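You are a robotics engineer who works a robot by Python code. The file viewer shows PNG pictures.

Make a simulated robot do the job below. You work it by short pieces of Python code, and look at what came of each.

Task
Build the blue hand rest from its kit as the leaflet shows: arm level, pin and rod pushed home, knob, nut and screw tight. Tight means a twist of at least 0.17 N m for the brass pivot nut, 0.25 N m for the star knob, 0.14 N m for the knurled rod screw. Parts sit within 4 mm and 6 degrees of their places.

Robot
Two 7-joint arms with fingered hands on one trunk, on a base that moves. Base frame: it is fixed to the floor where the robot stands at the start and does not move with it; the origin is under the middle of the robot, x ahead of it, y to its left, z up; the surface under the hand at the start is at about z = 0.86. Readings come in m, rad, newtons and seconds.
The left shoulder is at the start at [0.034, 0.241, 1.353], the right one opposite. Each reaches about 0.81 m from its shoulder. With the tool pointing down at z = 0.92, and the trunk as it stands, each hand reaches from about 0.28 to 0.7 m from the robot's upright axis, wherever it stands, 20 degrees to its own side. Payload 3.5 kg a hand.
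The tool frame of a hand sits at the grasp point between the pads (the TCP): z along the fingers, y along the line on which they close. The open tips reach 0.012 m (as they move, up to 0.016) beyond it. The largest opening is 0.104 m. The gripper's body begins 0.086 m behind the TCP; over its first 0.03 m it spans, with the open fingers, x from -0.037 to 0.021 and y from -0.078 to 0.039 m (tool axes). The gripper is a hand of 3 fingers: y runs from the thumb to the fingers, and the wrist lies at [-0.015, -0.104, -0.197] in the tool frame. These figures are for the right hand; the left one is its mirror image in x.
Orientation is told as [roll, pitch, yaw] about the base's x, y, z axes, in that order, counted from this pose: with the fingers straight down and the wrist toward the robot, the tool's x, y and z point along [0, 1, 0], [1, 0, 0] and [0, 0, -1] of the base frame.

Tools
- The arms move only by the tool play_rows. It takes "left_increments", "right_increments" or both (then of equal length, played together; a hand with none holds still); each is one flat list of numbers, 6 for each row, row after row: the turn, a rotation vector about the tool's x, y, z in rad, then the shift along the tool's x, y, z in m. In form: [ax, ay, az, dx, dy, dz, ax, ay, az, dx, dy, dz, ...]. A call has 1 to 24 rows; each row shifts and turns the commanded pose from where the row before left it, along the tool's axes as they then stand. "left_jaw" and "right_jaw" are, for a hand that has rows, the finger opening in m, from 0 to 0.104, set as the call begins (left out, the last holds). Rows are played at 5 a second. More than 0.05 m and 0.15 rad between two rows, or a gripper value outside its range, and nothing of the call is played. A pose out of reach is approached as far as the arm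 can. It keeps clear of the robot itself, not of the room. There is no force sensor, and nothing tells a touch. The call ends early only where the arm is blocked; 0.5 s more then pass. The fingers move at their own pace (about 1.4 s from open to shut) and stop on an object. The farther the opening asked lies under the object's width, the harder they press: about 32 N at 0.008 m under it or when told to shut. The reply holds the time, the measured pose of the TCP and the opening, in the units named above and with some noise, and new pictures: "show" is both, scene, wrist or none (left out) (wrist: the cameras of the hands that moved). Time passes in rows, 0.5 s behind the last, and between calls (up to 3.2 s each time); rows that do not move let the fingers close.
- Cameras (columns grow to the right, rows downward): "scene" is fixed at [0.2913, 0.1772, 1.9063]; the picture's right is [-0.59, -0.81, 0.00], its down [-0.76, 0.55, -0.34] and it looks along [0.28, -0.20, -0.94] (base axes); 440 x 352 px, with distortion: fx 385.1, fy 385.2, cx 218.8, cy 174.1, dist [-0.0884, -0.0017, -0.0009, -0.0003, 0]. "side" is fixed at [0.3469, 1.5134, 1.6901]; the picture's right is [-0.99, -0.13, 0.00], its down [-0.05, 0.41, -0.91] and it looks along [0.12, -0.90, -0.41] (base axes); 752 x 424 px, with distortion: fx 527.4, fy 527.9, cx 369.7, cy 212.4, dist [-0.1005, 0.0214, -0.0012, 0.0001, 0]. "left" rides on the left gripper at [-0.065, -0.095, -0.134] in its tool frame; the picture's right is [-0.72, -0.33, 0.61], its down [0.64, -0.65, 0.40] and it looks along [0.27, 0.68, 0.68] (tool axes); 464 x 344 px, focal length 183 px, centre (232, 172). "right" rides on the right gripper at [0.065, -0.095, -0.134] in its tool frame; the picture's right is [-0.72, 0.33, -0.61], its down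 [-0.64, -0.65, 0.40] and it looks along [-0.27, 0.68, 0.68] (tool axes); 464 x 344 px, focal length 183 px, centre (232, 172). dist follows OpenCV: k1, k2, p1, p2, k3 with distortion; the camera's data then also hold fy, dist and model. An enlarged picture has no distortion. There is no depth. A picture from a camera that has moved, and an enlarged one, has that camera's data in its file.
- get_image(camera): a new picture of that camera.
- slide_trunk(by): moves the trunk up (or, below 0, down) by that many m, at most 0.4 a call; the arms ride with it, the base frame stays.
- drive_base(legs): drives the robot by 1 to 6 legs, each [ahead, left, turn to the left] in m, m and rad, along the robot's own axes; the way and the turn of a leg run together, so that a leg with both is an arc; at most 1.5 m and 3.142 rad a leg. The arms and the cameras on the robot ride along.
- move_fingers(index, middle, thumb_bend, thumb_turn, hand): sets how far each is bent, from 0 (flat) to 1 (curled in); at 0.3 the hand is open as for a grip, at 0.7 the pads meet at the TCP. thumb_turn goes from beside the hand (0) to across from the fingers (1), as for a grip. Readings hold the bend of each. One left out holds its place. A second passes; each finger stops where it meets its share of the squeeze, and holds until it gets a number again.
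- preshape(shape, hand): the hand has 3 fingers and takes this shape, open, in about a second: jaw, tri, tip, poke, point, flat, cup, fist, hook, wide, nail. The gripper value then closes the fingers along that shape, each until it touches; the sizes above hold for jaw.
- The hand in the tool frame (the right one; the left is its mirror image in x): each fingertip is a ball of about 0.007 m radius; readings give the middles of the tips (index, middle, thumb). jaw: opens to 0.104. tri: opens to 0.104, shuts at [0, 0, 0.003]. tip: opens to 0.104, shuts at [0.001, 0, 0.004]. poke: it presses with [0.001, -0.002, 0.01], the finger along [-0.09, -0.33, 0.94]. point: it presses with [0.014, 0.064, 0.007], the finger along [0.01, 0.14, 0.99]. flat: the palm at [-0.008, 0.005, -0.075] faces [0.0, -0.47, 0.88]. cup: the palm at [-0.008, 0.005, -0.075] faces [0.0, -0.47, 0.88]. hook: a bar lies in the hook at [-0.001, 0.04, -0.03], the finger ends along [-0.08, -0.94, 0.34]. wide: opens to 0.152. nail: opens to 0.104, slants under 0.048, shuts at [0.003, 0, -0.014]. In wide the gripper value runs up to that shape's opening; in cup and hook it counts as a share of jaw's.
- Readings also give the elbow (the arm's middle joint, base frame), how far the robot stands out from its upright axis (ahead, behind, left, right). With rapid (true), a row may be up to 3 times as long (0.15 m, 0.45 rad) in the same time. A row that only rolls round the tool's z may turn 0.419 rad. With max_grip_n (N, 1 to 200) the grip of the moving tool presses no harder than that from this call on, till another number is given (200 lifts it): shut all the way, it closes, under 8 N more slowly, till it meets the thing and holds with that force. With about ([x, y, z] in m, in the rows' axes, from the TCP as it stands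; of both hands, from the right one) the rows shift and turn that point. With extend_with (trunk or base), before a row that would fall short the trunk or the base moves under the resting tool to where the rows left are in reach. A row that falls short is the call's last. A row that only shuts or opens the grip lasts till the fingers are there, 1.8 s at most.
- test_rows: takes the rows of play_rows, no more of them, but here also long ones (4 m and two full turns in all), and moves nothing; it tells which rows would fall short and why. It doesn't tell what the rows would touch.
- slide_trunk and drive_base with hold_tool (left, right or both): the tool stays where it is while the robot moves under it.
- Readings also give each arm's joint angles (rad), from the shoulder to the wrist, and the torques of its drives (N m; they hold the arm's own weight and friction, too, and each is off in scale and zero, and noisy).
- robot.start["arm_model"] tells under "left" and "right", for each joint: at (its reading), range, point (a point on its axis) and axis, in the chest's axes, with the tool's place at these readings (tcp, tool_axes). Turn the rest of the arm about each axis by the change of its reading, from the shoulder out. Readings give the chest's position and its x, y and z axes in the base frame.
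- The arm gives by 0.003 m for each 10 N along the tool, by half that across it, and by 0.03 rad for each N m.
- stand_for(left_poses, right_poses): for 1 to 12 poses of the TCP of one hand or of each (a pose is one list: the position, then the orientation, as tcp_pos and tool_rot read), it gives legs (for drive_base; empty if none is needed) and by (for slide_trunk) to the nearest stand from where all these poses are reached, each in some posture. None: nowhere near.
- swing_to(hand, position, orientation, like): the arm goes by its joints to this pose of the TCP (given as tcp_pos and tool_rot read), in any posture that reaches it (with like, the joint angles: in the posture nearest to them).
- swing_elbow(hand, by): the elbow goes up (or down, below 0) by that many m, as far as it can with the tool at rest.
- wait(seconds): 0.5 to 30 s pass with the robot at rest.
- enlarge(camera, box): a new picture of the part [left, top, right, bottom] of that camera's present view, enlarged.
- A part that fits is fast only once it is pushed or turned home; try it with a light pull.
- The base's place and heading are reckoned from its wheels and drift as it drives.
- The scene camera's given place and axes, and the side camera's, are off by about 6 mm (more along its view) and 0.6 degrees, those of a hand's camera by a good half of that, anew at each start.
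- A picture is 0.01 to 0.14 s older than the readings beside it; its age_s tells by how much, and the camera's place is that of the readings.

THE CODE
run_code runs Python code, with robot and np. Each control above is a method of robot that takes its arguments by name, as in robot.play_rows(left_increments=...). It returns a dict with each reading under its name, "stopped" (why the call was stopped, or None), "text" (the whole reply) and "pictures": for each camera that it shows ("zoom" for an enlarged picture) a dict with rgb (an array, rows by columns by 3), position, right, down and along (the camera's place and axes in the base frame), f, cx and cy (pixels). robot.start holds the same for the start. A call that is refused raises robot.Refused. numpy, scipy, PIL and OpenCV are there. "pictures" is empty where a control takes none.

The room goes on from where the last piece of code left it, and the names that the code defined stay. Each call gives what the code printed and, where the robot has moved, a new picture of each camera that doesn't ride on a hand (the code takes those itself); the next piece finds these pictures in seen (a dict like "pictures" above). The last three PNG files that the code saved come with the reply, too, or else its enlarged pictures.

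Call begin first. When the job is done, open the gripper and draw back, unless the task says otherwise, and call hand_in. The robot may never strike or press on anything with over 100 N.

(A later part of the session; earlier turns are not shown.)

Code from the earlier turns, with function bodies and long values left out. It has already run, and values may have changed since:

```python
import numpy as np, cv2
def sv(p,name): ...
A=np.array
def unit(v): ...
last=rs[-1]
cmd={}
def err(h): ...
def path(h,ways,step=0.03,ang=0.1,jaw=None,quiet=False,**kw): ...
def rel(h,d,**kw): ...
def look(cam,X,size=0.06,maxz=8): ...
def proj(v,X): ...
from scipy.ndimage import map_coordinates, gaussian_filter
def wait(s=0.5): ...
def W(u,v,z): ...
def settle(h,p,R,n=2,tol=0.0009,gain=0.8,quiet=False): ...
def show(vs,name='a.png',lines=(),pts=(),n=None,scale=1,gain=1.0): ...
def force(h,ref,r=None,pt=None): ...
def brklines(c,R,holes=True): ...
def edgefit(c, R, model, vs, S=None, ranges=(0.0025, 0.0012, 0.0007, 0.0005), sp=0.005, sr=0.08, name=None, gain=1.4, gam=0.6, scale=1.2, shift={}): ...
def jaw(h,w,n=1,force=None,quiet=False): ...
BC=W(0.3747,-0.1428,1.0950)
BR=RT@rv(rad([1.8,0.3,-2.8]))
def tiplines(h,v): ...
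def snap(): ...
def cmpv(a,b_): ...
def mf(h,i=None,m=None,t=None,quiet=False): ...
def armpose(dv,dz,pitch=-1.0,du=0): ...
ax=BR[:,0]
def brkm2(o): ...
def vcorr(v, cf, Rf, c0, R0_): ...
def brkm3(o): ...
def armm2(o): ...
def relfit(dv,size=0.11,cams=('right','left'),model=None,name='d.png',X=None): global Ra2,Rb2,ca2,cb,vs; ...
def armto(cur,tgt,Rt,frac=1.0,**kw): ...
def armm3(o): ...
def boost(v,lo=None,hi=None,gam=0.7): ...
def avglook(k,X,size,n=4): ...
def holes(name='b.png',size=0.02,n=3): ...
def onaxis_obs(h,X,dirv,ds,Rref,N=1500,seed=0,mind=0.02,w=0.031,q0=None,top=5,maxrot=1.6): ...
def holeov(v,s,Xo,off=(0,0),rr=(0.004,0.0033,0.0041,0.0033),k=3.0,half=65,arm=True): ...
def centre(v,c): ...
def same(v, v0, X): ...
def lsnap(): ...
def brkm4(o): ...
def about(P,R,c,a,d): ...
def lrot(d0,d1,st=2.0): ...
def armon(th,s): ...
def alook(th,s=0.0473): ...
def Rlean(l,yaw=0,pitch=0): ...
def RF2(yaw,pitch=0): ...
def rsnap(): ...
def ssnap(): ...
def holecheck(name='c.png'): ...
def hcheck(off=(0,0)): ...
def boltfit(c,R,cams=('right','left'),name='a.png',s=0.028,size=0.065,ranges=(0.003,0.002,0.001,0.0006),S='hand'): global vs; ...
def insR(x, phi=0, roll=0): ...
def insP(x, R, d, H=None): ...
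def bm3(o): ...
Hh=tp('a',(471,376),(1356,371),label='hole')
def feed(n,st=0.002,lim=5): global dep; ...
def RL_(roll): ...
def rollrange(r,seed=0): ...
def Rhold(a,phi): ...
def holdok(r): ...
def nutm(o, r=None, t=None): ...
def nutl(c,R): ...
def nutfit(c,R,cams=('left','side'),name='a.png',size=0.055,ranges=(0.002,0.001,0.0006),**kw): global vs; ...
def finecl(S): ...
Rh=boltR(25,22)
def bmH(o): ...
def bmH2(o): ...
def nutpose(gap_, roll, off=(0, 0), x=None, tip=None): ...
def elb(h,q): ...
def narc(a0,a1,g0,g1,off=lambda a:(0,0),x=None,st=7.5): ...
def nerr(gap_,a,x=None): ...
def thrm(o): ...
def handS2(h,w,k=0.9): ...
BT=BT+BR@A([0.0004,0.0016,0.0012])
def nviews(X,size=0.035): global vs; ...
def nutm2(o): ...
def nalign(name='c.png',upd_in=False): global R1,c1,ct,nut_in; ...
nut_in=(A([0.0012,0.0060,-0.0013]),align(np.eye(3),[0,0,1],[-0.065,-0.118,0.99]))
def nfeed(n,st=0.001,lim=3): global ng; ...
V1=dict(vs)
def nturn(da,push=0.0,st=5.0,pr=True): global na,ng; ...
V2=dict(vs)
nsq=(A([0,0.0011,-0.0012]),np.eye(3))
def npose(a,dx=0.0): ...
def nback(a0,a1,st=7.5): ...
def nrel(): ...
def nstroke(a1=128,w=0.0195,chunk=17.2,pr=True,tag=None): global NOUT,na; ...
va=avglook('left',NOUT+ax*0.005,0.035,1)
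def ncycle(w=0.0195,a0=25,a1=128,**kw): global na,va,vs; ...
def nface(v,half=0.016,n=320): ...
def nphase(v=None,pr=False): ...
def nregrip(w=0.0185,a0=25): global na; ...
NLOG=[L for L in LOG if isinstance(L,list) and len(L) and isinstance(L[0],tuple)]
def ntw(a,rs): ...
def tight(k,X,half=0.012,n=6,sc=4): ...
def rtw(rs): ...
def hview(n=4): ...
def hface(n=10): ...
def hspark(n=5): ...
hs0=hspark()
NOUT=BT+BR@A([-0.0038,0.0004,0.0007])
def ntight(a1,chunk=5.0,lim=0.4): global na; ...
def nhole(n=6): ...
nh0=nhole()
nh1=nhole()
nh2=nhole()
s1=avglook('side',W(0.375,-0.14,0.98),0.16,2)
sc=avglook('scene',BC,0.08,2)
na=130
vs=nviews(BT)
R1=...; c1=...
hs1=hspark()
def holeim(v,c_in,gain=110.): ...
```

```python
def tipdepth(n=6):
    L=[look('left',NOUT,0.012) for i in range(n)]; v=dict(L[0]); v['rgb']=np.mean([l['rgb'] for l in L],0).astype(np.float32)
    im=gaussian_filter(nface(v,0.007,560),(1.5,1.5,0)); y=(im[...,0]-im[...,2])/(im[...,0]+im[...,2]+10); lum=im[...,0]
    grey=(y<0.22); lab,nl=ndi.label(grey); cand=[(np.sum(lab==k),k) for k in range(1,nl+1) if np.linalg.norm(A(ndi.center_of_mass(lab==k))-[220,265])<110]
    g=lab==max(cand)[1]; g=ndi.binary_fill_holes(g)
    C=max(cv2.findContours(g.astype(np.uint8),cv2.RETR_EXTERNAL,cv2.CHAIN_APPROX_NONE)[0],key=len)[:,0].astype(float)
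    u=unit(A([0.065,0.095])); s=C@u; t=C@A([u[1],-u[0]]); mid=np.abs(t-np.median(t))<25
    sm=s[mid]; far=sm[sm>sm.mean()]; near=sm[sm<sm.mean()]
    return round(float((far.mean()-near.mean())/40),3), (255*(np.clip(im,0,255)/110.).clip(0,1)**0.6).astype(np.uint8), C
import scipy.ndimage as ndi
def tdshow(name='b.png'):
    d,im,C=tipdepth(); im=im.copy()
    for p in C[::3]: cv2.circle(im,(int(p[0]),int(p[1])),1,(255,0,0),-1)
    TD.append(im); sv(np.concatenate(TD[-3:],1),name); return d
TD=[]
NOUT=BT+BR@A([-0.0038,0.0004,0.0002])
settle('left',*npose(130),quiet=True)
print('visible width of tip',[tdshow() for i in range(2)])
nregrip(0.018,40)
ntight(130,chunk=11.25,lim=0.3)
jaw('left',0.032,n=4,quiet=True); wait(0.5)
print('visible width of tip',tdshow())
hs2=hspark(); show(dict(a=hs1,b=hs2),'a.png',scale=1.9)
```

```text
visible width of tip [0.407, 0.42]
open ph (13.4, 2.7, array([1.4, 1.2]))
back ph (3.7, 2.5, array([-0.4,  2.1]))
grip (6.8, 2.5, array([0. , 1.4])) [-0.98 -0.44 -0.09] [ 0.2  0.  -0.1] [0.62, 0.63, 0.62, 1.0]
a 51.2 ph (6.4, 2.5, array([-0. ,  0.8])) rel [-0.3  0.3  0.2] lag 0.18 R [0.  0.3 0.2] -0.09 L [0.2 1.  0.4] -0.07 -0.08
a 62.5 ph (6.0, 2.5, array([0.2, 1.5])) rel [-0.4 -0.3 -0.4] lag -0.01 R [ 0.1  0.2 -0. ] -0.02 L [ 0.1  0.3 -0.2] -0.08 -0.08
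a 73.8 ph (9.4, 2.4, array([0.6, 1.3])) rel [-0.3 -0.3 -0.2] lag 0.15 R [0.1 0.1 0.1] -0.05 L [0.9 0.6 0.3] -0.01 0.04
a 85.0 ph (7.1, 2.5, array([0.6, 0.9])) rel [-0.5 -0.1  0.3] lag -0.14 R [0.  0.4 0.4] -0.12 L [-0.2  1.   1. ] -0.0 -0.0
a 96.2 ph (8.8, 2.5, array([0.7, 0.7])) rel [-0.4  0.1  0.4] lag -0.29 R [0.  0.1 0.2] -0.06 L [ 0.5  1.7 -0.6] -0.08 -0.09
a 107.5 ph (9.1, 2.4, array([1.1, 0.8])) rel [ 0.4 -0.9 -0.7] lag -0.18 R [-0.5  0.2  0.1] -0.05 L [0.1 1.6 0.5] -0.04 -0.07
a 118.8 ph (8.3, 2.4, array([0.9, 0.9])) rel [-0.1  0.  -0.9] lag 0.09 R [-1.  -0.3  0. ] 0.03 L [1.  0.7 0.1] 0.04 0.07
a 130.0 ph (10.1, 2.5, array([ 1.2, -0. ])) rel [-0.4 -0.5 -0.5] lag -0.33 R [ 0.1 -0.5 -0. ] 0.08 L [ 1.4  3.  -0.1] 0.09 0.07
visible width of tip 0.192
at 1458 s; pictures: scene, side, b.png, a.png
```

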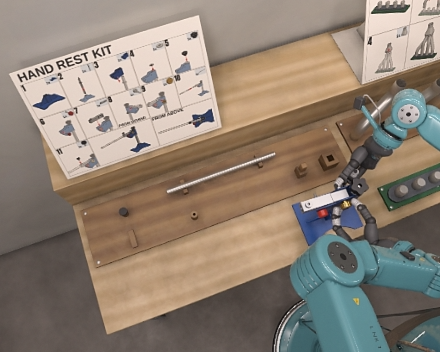

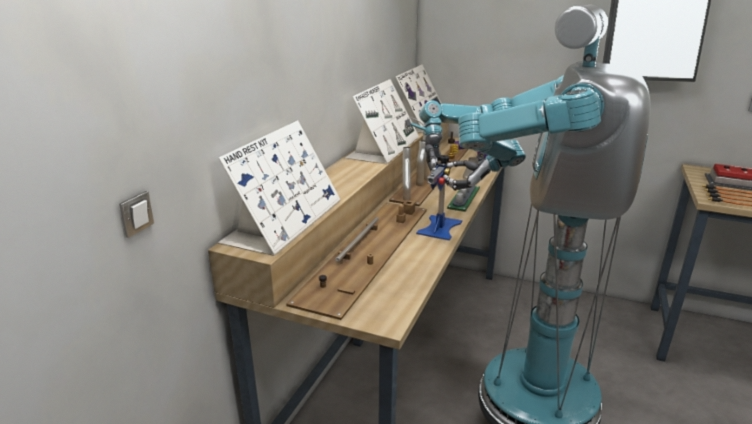

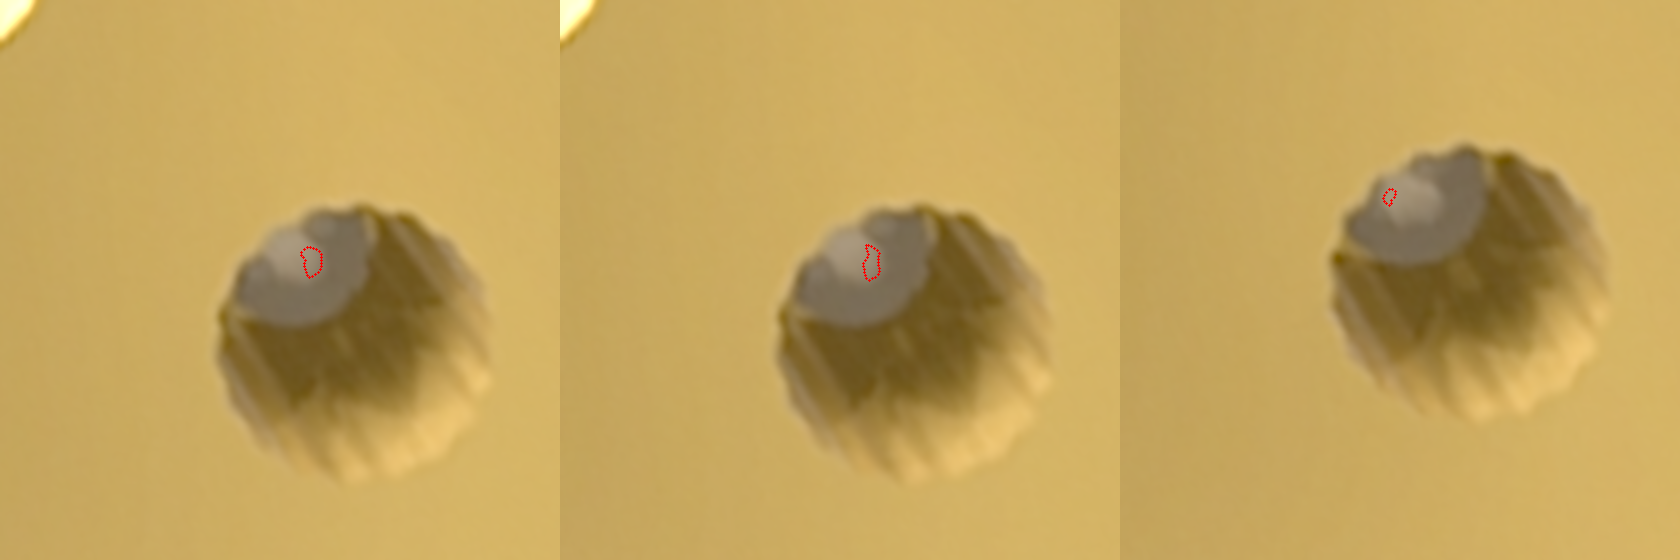

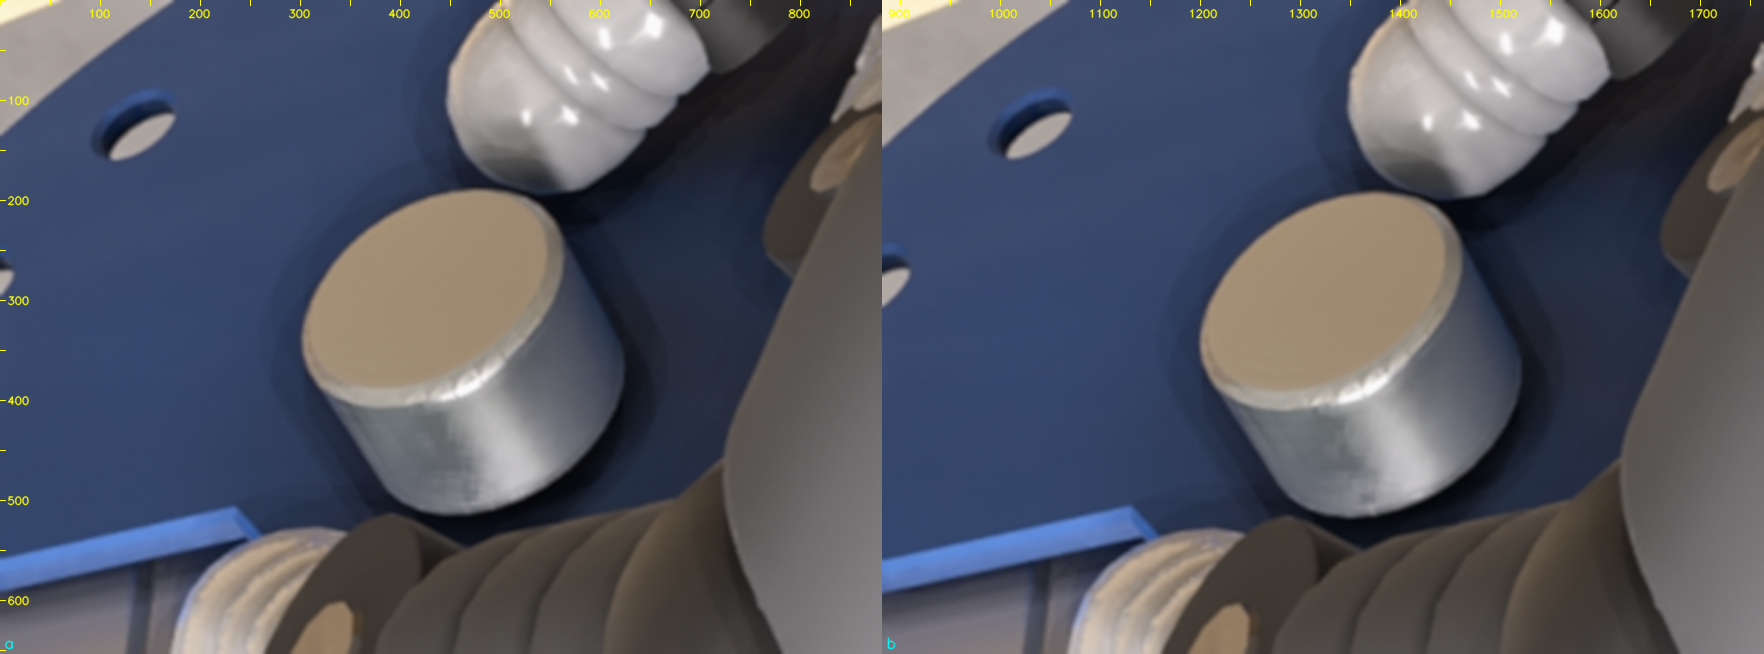

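```python
def tipw(im8):
    im=gaussian_filter(110*(im8.astype(np.float32)/255)**(1/0.6),(1,1,0)); y=(im[...,0]-im[...,2])/(im[...,0]+im[...,2]+3)
    grey=(y<0.48); grey[:100]=False; lab,nl=ndi.label(grey); cand=[(np.sum(lab==k),k) for k in range(1,nl+1) if np.linalg.norm(A(ndi.center_of_mass(lab==k))-[220,265])<110]
    g=ndi.binary_fill_holes(ndi.binary_closing(lab==max(cand)[1],iterations=4))
    return round(float(g.sum())/1600,3),g
out=[]
for im in [nh0,nh1,nh2]+TD:
    a,g=tipw(im); print(a); o=im.copy(); o[g^ndi.binary_erosion(g)]=(255,0,0); out.append(o[100:500,150:550][::1,::1])
sv(np.concatenate([np.concatenate(out[:3],1),np.concatenate(out[3:6],1)],0),'a.png')
```

```text
8.153
8.266
8.429
8.557
8.55
8.365
at 1458 s; pictures: a.png
```

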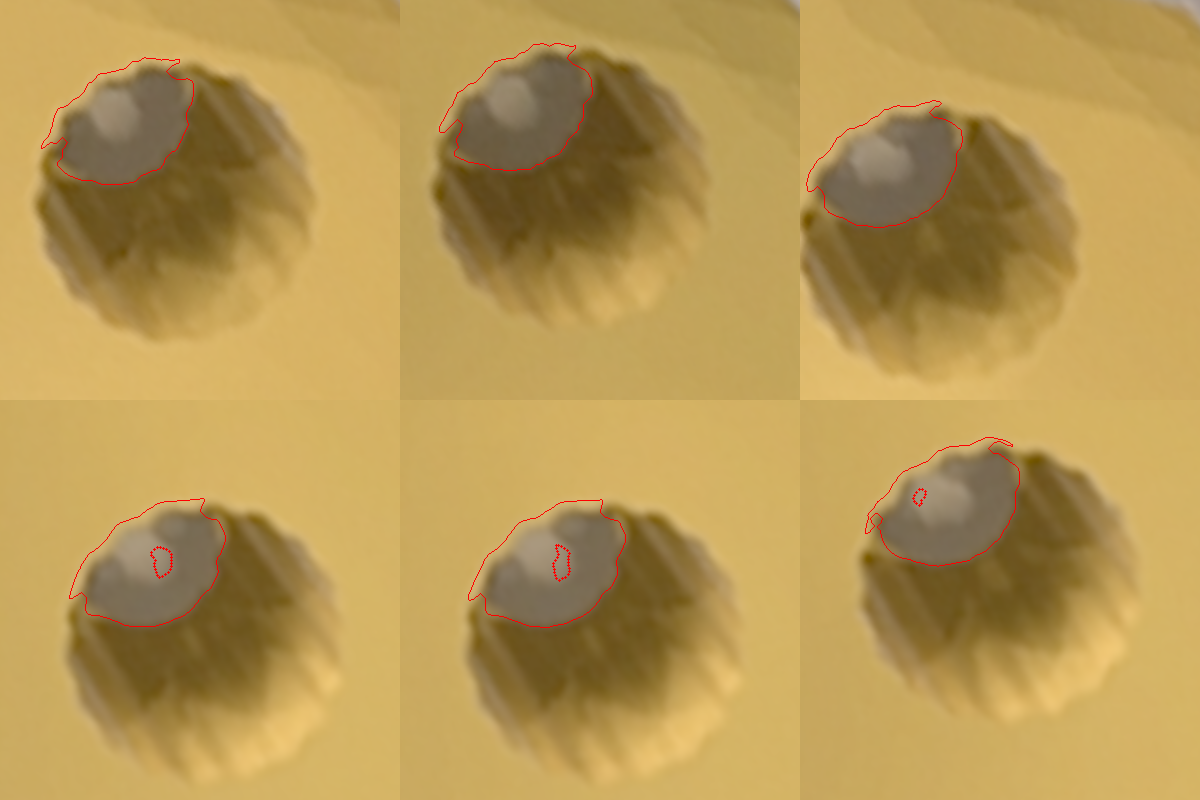

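```python
jaw('left',0.017,n=5,quiet=True); wait(0.5)
def both(): return [hspark(3), tight('scene',BT+ax*0.011,n=3)]
r0=last; im=[]
for d in (-0.001,0.002,-0.001):
    rel('left',ax*d/2,quiet=True); rel('left',ax*d/2,quiet=True); print(d,force('left',r0).round(1)); im.append(both())
show(dict(pull=im[0][0],push=im[1][0]),'a.png',scale=1.9); sv(np.concatenate([i[1] for i in im],1),'b.png')
jaw('left',0.032,n=4,quiet=True)
```

```text
-0.001 [0.1 1.  0.3]
0.002 [ 2.7 -0.2  1. ]
-0.001 [ 0.5 -0.5  1.2]
at 1467 s; pictures: scene, side, a.png, b.png
```

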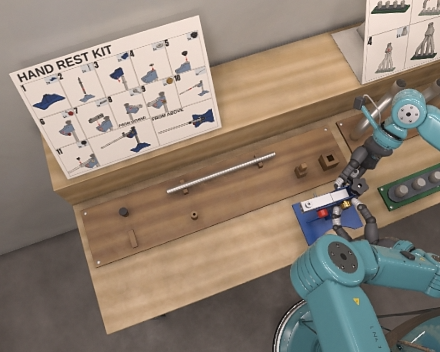

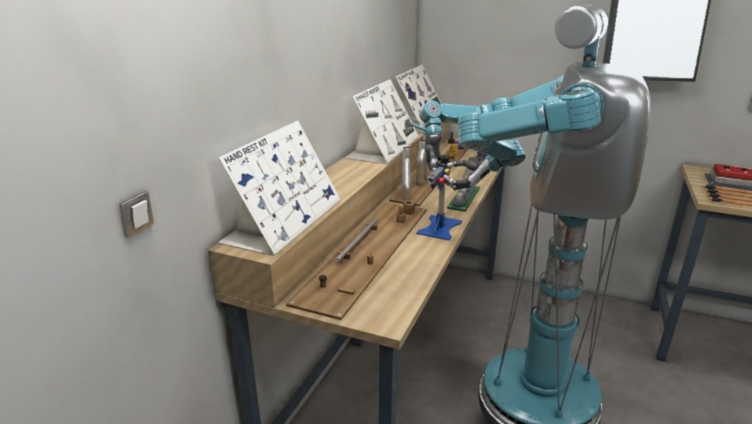

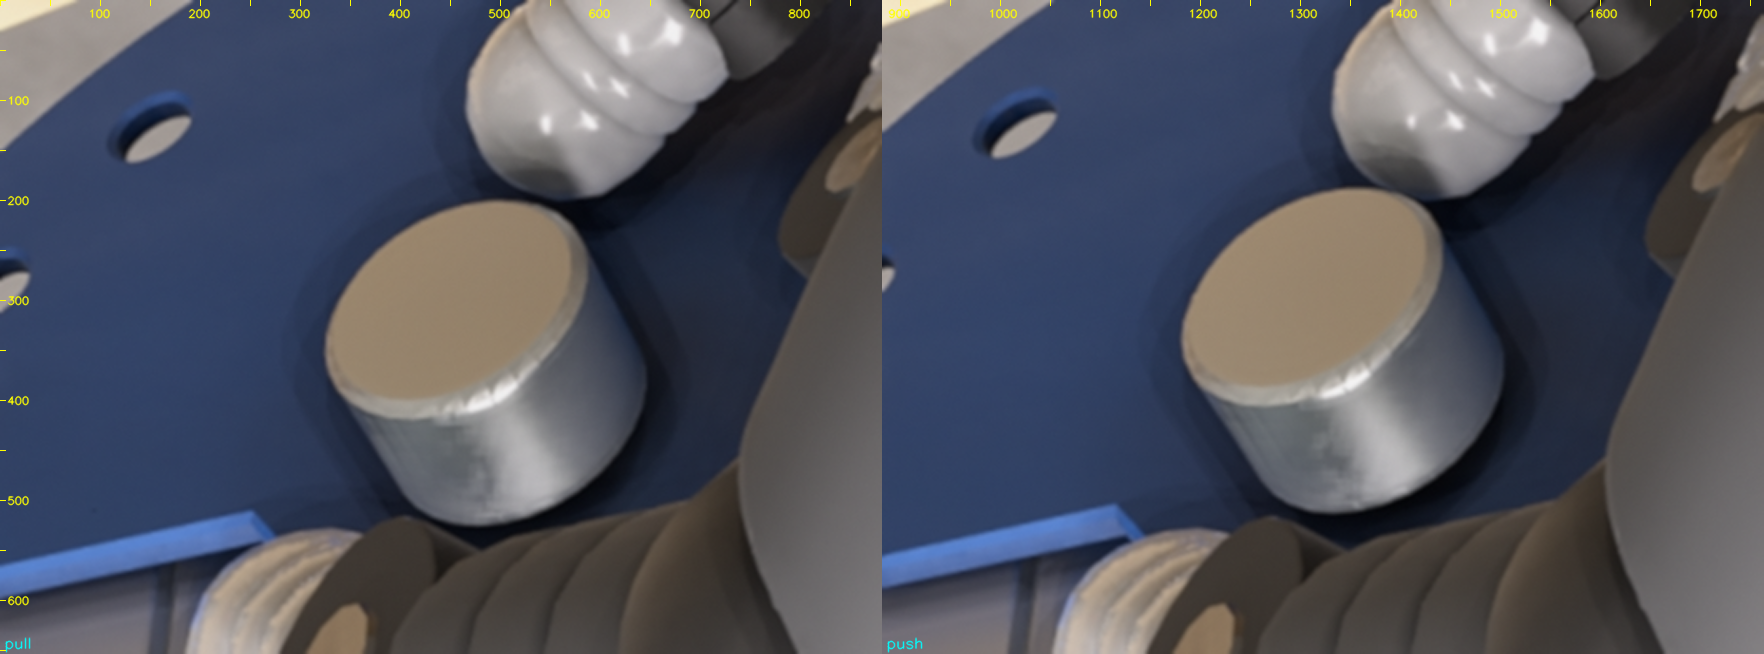

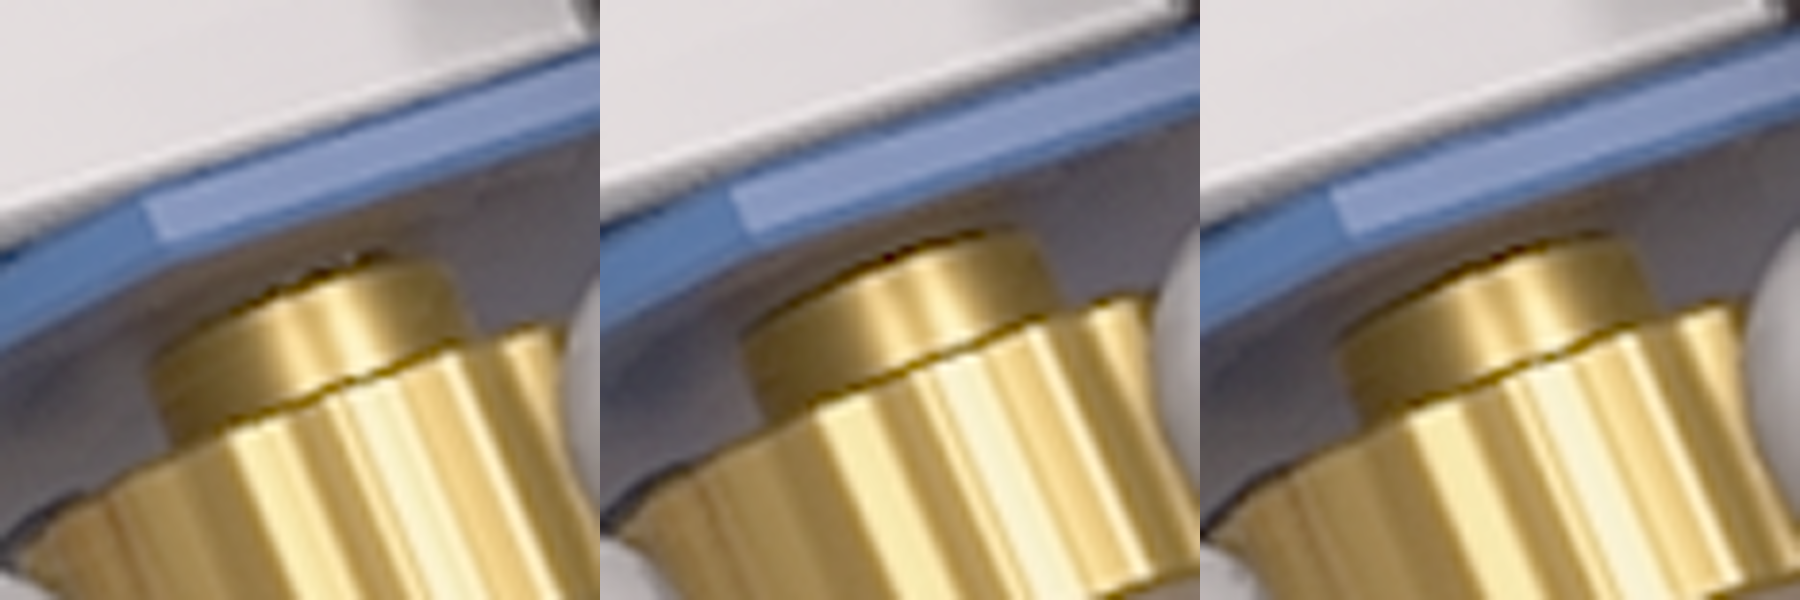

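```python
def tarea():
    im=nhole(5); a,g=tipw(im); return a
def rpinch(w=0.013):
    if last['right_width']<0.025: jaw('right',0.028,n=3,quiet=True)
    settle('right',Hh-Rh@A([-0.0066,-0.0004,0.0068]),Rh,n=2,tol=0.0008,quiet=True)
    jaw('right',w,n=5,quiet=True)
def fullstroke(wr=0.013,wl=0.016,a1=130,chunk=11.25,lim=0.25):
    global vs
    rpinch(wr); print('pinch',rtw([last])[0],(A(last['right_fingertips'])[[0,2]]*1000).round(1).tolist())
    nregrip(wl,40); ntight(a1,chunk=chunk,lim=lim)
    vs=nviews(BT); vs['right']=avglook('right',Hh,0.03,2); show(vs,'a.png',scale=1.25)
    print('tips',(A(last['right_fingertips'])[[0,2]]*1000).round(1).tolist(),'area',tarea())
print(tarea())
fullstroke()
```

```text
8.641
pinch [0.  0.3 1.7] [[1.6, 13.5, 4.1], [0.5, -14.8, 3.0]]
open ph (7.4, 2.6, array([1.9, 0.7]))
back ph (5.3, 1.9, array([ 1.4, -2.5]))
grip (7.3, 5.4, array([ 1. , -2.4])) [-0.7  -0.02 -0.05] [1.7 0.1 1. ] [0.63, 0.63, 0.63, 1.0]
a 51.2 ph (10.9, 5.4, array([-3.1, -0.3])) rel [ 1.9  0.2 -0.4] lag -0.16 R [ 1.7 -0.1  0.9] -0.01 L [-1.4  1.9 -0.4] 0.01 -0.08
a 62.5 ph (11.8, 5.5, array([-3.1, -0.4])) rel [ 0.1  1.1 -0.2] lag 0.28 R [ 2.2 -0.2  0.8] -0.01 L [-1.7  0.  -2.4] 0.06 -0.04
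a 73.8 ph (10.8, 7.6, array([-3.1, -0. ])) rel [ 0.2  1.3 -0.4] lag 0.21 R [1.8 0.1 0.8] -0.1 L [-1.4  1.6 -1.8] 0.03 -0.09
a 85.0 ph (9.3, 4.5, array([-3.2, -0.3])) rel [ 0.5  1.6 -1.8] lag -0.03 R [ 1.7 -0.1  0.9] -0.02 L [ 0.1 -0.1 -1.3] 0.03 0.03
a 96.2 ph (6.2, 7.5, array([0.2, 1.9])) rel [ 0.3  1.7 -1.6] lag -0.11 R [1.3 0.6 1.1] -0.12 L [-0.4 -0.3 -1.9] 0.06 0.02
a 107.5 ph (8.0, 6.9, array([0.8, 2.3])) rel [ 0.1  1.3 -1.3] lag 0.11 R [0.9 1.3 1.2] -0.18 L [-0.4 -0.6 -2.7] 0.02 0.02
a 118.8 ph (8.7, 10.0, array([1. , 2.5])) rel [-1.   1.8 -1.2] lag -0.02 R [1.  1.  1.1] -0.1 L [ 0.2 -2.1 -1.9] 0.1 0.12
a 130.0 ph (6.5, 9.7, array([1.5, 2.2])) rel [ 0.3  1.3 -2.4] lag 0.08 R [ 0.6 -0.5  1.6] 0.09 L [-0.9 -1.8 -0.4] 0.09 0.05
tips [[0.0, 13.4, 3.7], [1.1, -15.4, 2.3]] area 9.633
at 1485 s; pictures: scene, side, a.png
```

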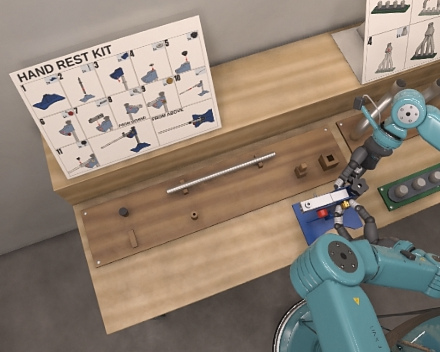

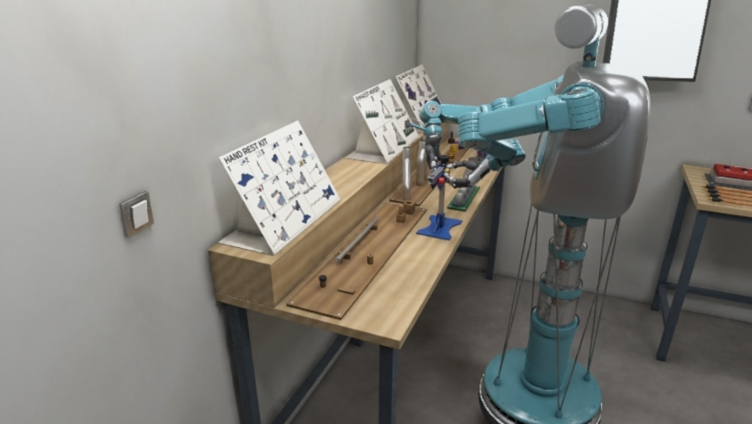

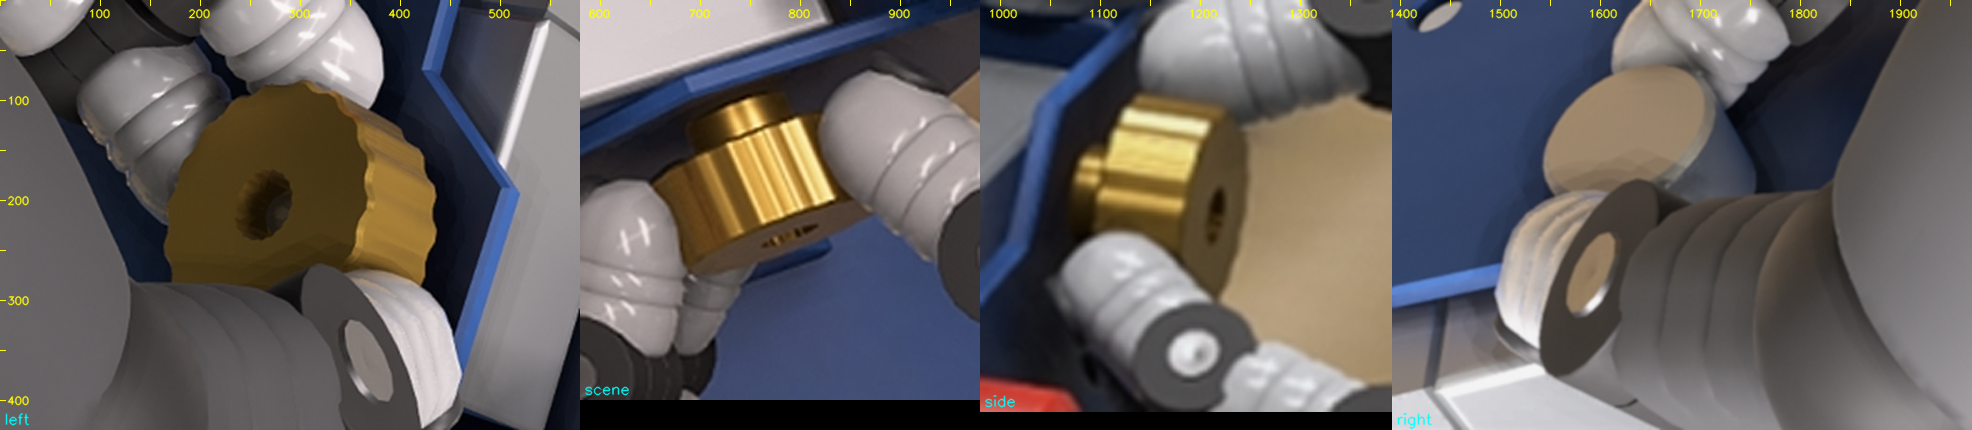

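```python
def ntight(a1,chunk=5.0,lim=0.4):
    global na
    out=[]; n=int(np.ceil((a1-na)/chunk-1e-6))
    for a in np.linspace(na,a1,n+1)[1:]:
        P0,Q0=cmd['left']; F=Q0@ntw(na,[last])[0]; d=-F*0.00007*(np.linalg.norm(F)>1.5); d=np.clip(d,-0.0005,0.0005)
        if abs(nrel()[2])>0.8 and np.sign(d@ax)==-np.sign(nrel()[2]): d=d-ax*(d@ax)
        path('left',[about(P0+d*t,Q0,NOUT,ax,(a-na)*t) for t in (0.5,1)],ang=0.149,quiet=True); na=a
        e=err('left'); out.append((a,last)); tw=ntw(a,[last]); rw=rtw([last])
        print('a',round(a,1),'ph',nphase(),'rel',nrel().round(1),'lag',(BR.T@e[1])[0].round(2),'R',rw[0],rw[1][0].round(2),'L',tw[0],tw[1][2],tw[2])
        if tw[1][2]>lim or np.linalg.norm(rw[0])>6: break
    NLOG.append(out)
jaw('left',0.032,n=3,quiet=True)
fullstroke(chunk=7.5)
```

```text
pinch [0.  0.2 1.7] [[-0.3, 13.2, 3.2], [0.1, -14.9, 2.8]]
open ph (3.8, 2.9, array([-2.6, -1.1]))
back ph (7.3, 2.4, array([-1.6,  1.5]))
grip (8.4, 2.4, array([-0.9,  1.3])) [-1.1  -0.1  -0.09] [0.1 0.3 1.4] [0.62, 0.63, 0.63, 1.0]
a 47.5 ph (9.3, 2.6, array([-0.9,  1.3])) rel [-0.7  0.1 -0.1] lag 0.05 R [-0.3  0.6  0.9] -0.11 L [-0.3  1.4  0.8] -0.01 -0.05
a 55.0 ph (9.1, 2.6, array([-0.5,  0.8])) rel [0.2 0.1 0.5] lag -0.06 R [ 0.5 -0.8  1.6] 0.0 L [-2.1  2.5 -0.7] 0.01 -0.14
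a 62.5 ph (10.1, 2.6, array([-0.7,  0.6])) rel [-0.  -0.2 -0.2] lag -0.06 R [ 0.4 -0.6  1.5] 0.02 L [-1.1  1.7 -1. ] -0.01 -0.08
a 70.0 ph (9.7, 2.6, array([-1.,  1.])) rel [-0.2  1.1  1. ] lag -0.05 R [0.2 0.3 1.1] -0.1 L [-1.6 -0.1 -0.4] 0.04 -0.04
a 77.5 ph (9.0, 2.4, array([-0.5,  1. ])) rel [-0.1  0.7  1.4] lag 0.19 R [ 0.3 -0.2  1.3] -0.01 L [-0.5 -0.6 -2.2] 0.02 -0.02
a 85.0 ph (9.4, 2.6, array([-0.6,  0.9])) rel [-1.2 -0.7  0.9] lag -0.1 R [-0.2 -1.   2. ] -0.02 L [ 0.3  0.5 -0.5] -0.05 -0.04
a 92.5 ph (8.6, 2.4, array([-0.4,  0.9])) rel [-1.4 -0.4  0.6] lag 0.1 R [-0.2 -0.4  1.6] 0.01 L [ 0.8  1.2 -0. ] 0.07 0.09
a 100.0 ph (10.8, 2.6, array([-0.1,  0.8])) rel [-1.2 -0.2  0.7] lag -0.0 R [-0.8 -0.7  1.8] -0.04 L [0.2 1.3 0.5] -0.06 -0.05
a 107.5 ph (9.3, 2.4, array([-0.2,  1.3])) rel [-0.8  1.2  0.2] lag -0.28 R [-1.  -0.6  2.1] -0.08 L [0.8 0.6 0.1] -0.03 -0.01
a 115.0 ph (10.1, 2.5, array([-0.2,  0.6])) rel [-0.8  1.7  0.8] lag 0.13 R [ 0.1 -0.   1.6] -0.09 L [-0.7 -1.4 -1.7] 0.03 -0.0
a 122.5 ph (9.6, 2.3, array([-0.2,  0.6])) rel [-1.5  1.2  0.1] lag -0.21 R [-0.7 -0.5  1.8] -0.07 L [0.6 1.  1.1] 0.02 0.05
a 130.0 ph (9.6, 2.4, array([-0.1,  0.6])) rel [-0.6  0.9  0.4] lag -0.26 R [-0.7 -1.2  2.3] 0.05 L [0.  0.2 1.8] 0.06 0.07
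tips [[1.3, 14.4, 3.5], [0.5, -15.7, 2.1]] area 9.734
at 1510 s; pictures: scene, side, a.png
```

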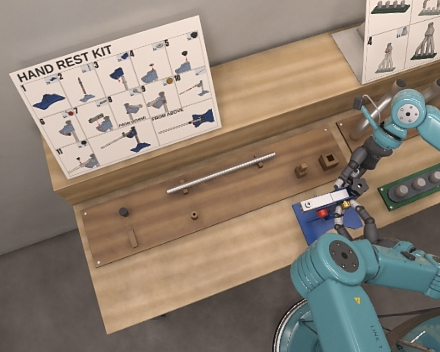

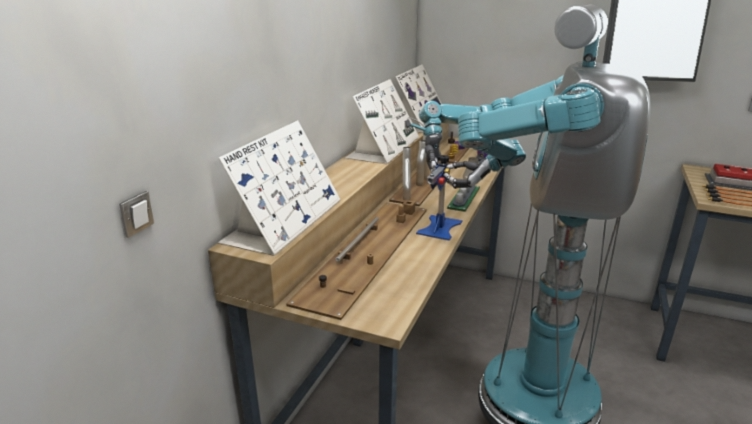

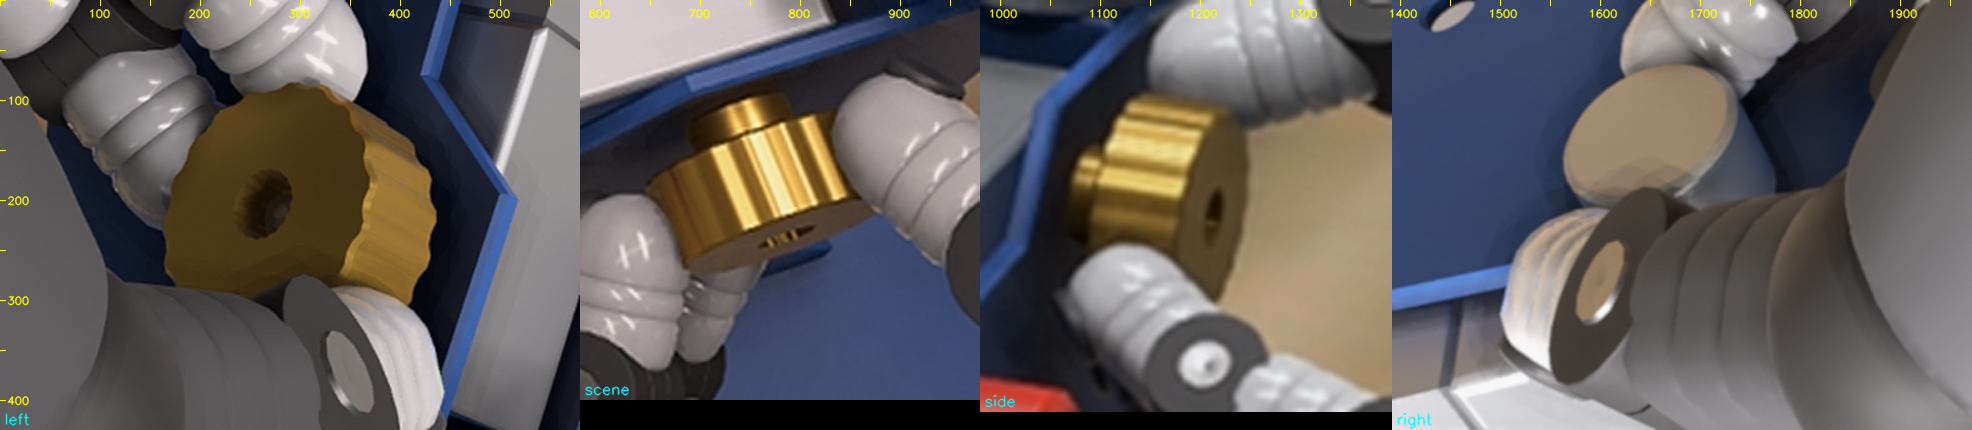

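```python
def fullstroke(wr=0.010,wl=0.016,a1=130,chunk=11.25,lim=0.25,a0=40):
    global vs
    if last['left_width']<0.025: jaw('left',0.032,n=3,quiet=True)
    rpinch(0.0165); nregrip(wl,a0); jaw('right',wr,n=3,quiet=True); print('pinch',rtw([last])[0],(A(last['right_fingertips'])[[0,2]]*1000).round(1).tolist())
    ntight(a1,chunk=chunk,lim=lim)
    vs=nviews(BT); vs['right']=avglook('right',Hh,0.03,2); show(vs,'a.png',scale=1.25)
    print('tips',(A(last['right_fingertips'])[[0,2]]*1000).round(1).tolist(),'area',tarea(),'z',nrel()[2].round(1))
fullstroke(chunk=10)
```

```text
open ph (10.1, 2.4, array([0.8, 1.5]))
back ph (0.6, 2.6, array([-1. ,  0.9]))
grip (1.0, 1.7, array([-0.3,  1. ])) [-0.98 -0.31 -0.07] [-0.7  0.2  0. ] [0.63, 0.64, 0.63, 1.0]
pinch [ 0.4 -0.  -0. ] [[1.2, 13.1, 3.7], [0.8, -14.3, 3.1]]
a 50.0 ph (1.1, 1.8, array([-0.2,  1.2])) rel [0.6 0.4 0.7] lag -0.17 R [-0.3 -0.  -0. ] -0.03 L [-1.   1.1  0.7] 0.05 -0.01
a 60.0 ph (0.9, 1.8, array([-0.4,  1.3])) rel [-0.1  1.1  0. ] lag -0.15 R [-0.3  0.6  0.1] -0.17 L [ 0.7 -1.  -1.2] 0.02 0.06
a 70.0 ph (20.0, 1.7, array([-0.2,  1.2])) rel [-0.1  1.2 -0.6] lag -0.12 R [ 0.7  0.1 -0.9] -0.1 L [-0.6  0.9 -0. ] -0.01 -0.05
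a 80.0 ph (0.9, 1.8, array([-0.8,  1.1])) rel [-1.   0.9  0.5] lag 0.09 R [-0.8  0.6  0.1] -0.09 L [ 0.4 -1.4 -0.4] 0.05 0.09
a 90.0 ph (0.5, 1.5, array([-0.3,  1. ])) rel [-0.5  0.5  0.9] lag -0.15 R [ 0.8  0.2 -0.4] 0.02 L [ 0.   0.5 -2.2] -0.02 -0.04
a 100.0 ph (0.1, 1.7, array([-0.3,  1. ])) rel [-0.6  0.7  0.3] lag -0.3 R [ 0.7  0.6 -0.1] -0.15 L [ 0.3 -0.3 -1. ] 0.03 0.05
a 110.0 ph (0.0, 1.5, array([-0.2,  1. ])) rel [-0.5  1.4  0.3] lag -0.04 R [ 0.8  1.  -0. ] -0.11 L [-0.5 -1.8 -1.6] 0.07 0.04
a 120.0 ph (0.3, 1.6, array([-0.2,  0.9])) rel [-0.6  0.1 -0.2] lag 0.1 R [0.7 0.4 0.1] -0.09 L [ 0.7  0.4 -0.7] 0.04 0.04
a 130.0 ph (0.4, 1.8, array([-0. ,  1.1])) rel [-0.2  1.  -1.6] lag 0.13 R [ 0.1  0.4 -1.1] 0.09 L [ 0.3 -0.2  0.1] 0.08 0.08
tips [[-0.2, 13.5, 5.0], [0.3, -14.6, 3.2]] area 11.373 z -1.6
at 1532 s; pictures: scene, side, a.png
```

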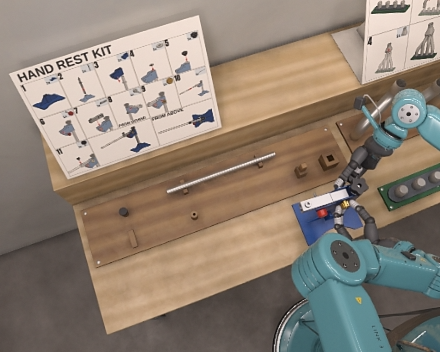

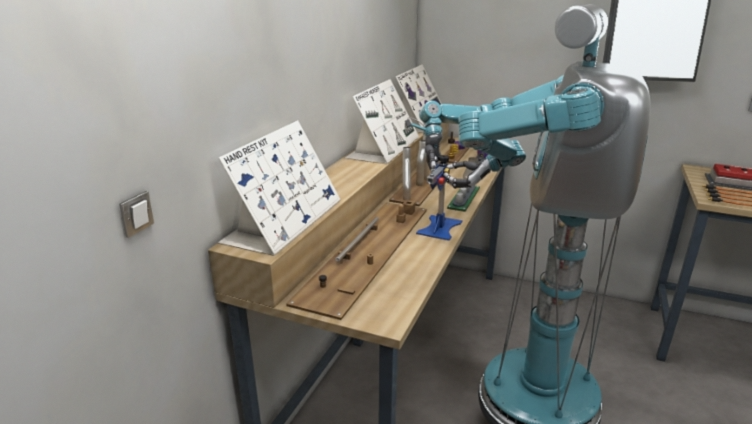

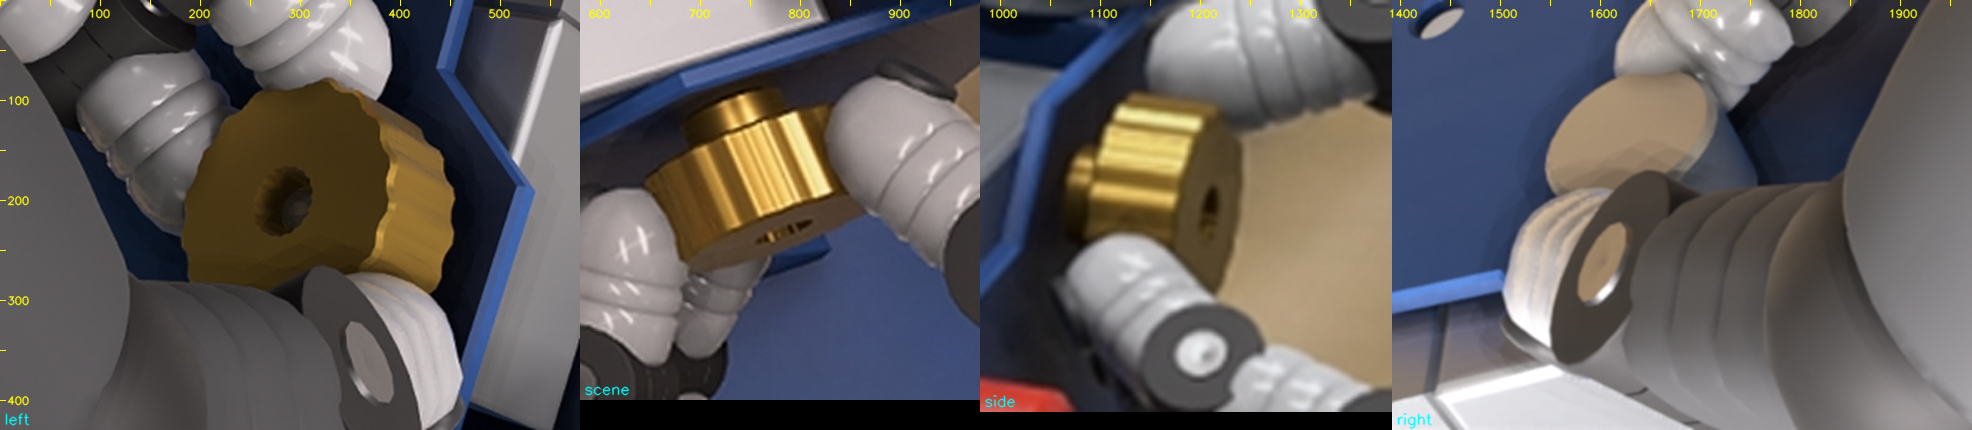

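```python
fullstroke(chunk=7.5,wl=0.014,lim=0.25)
```

```text
open ph (0.1, 5.2, array([1.3, 2.3]))
back ph (3.8, 2.5, array([-1.3,  0.6]))
grip (7.1, 2.4, array([-0.6,  1. ])) [-1.18  0.01 -0.11] [-0.4  0.7 -0.1] [0.62, 0.64, 0.63, 1.0]
pinch [ 0.4  0.4 -0.1] [[1.3, 12.9, 3.7], [-0.6, -14.5, 3.1]]
a 47.5 ph (8.7, 2.3, array([-0.2,  0.8])) rel [ 0.5 -0.3  0.5] lag -0.09 R [ 0.2  0.9 -0.1] -0.04 L [ 0.4  1.5 -1.8] -0.05 -0.06
a 55.0 ph (7.7, 2.3, array([-0.5,  1. ])) rel [-0.4 -0.7  0.2] lag 0.15 R [ 0.3  0.5 -0.7] -0.05 L [ 1.   1.1 -1.2] -0.04 -0.01
a 62.5 ph (7.4, 2.5, array([-0.8,  0.5])) rel [-0.8 -0.2  0.7] lag 0.21 R [ 0.8  0.5 -0.2] -0.08 L [ 0.3 -0.4 -3.3] -0.02 0.01
a 70.0 ph (8.0, 2.6, array([-0.7,  0.7])) rel [-0.4 -1.  -0.1] lag 0.21 R [ 0.8  0.6 -0.2] -0.06 L [ 0.4  1.7 -0.6] -0.04 -0.06
a 77.5 ph (6.8, 2.4, array([-0.8,  0.7])) rel [-1.2 -0.6  0.1] lag -0.12 R [ 0.2  0.5 -0.3] 0.1 L [ 1.3  1.6 -0.7] 0.02 0.07
a 85.0 ph (6.5, 2.5, array([-0.6,  1.1])) rel [-0.1 -0.5 -0.2] lag -0.16 R [-0.1  0.5  0.1] -0.05 L [ 0.4 -2.1 -1.5] -0.08 -0.04
a 92.5 ph (7.6, 2.4, array([-0.5,  1. ])) rel [-1.2 -0.1 -0.6] lag -0.0 R [-1.2  0.7 -0.1] -0.01 L [1.5 1.  0.7] -0.03 0.03
a 100.0 ph (6.6, 2.4, array([-0.4,  0.7])) rel [-1.7 -0.2  0.7] lag 0.09 R [-0.2  0.9 -0.8] 0.03 L [1.6 1.1 0.5] -0.01 0.1
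a 107.5 ph (6.1, 2.5, array([-0.2,  0.7])) rel [-1.3 -0.2  0.3] lag -0.08 R [-0.8  0.9 -0.1] -0.0 L [1.8 0.1 0.1] 0.0 0.09
a 115.0 ph (9.2, 2.5, array([0. , 0.8])) rel [-1.3  0.1  0.6] lag 0.16 R [-0.2  0.7 -0.5] 0.1 L [ 1.8  0.  -0.6] -0.06 0.02
a 122.5 ph (10.0, 2.4, array([0.2, 0.9])) rel [-1.2  0.8  0.4] lag 0.11 R [ 0.2  1.2 -0.4] -0.04 L [-0.7 -2.8 -1.4] 0.01 0.04
a 130.0 ph (8.4, 2.4, array([0.2, 1.1])) rel [-0.8  1.   0.4] lag -0.11 R [0.5 1.4 0.6] -0.07 L [-0.8 -1.9  0.3] 0.05 0.07
tips [[1.0, 13.3, 4.4], [1.4, -14.3, 2.4]] area 12.064 z 0.4
at 1559 s; pictures: scene, side, a.png
```

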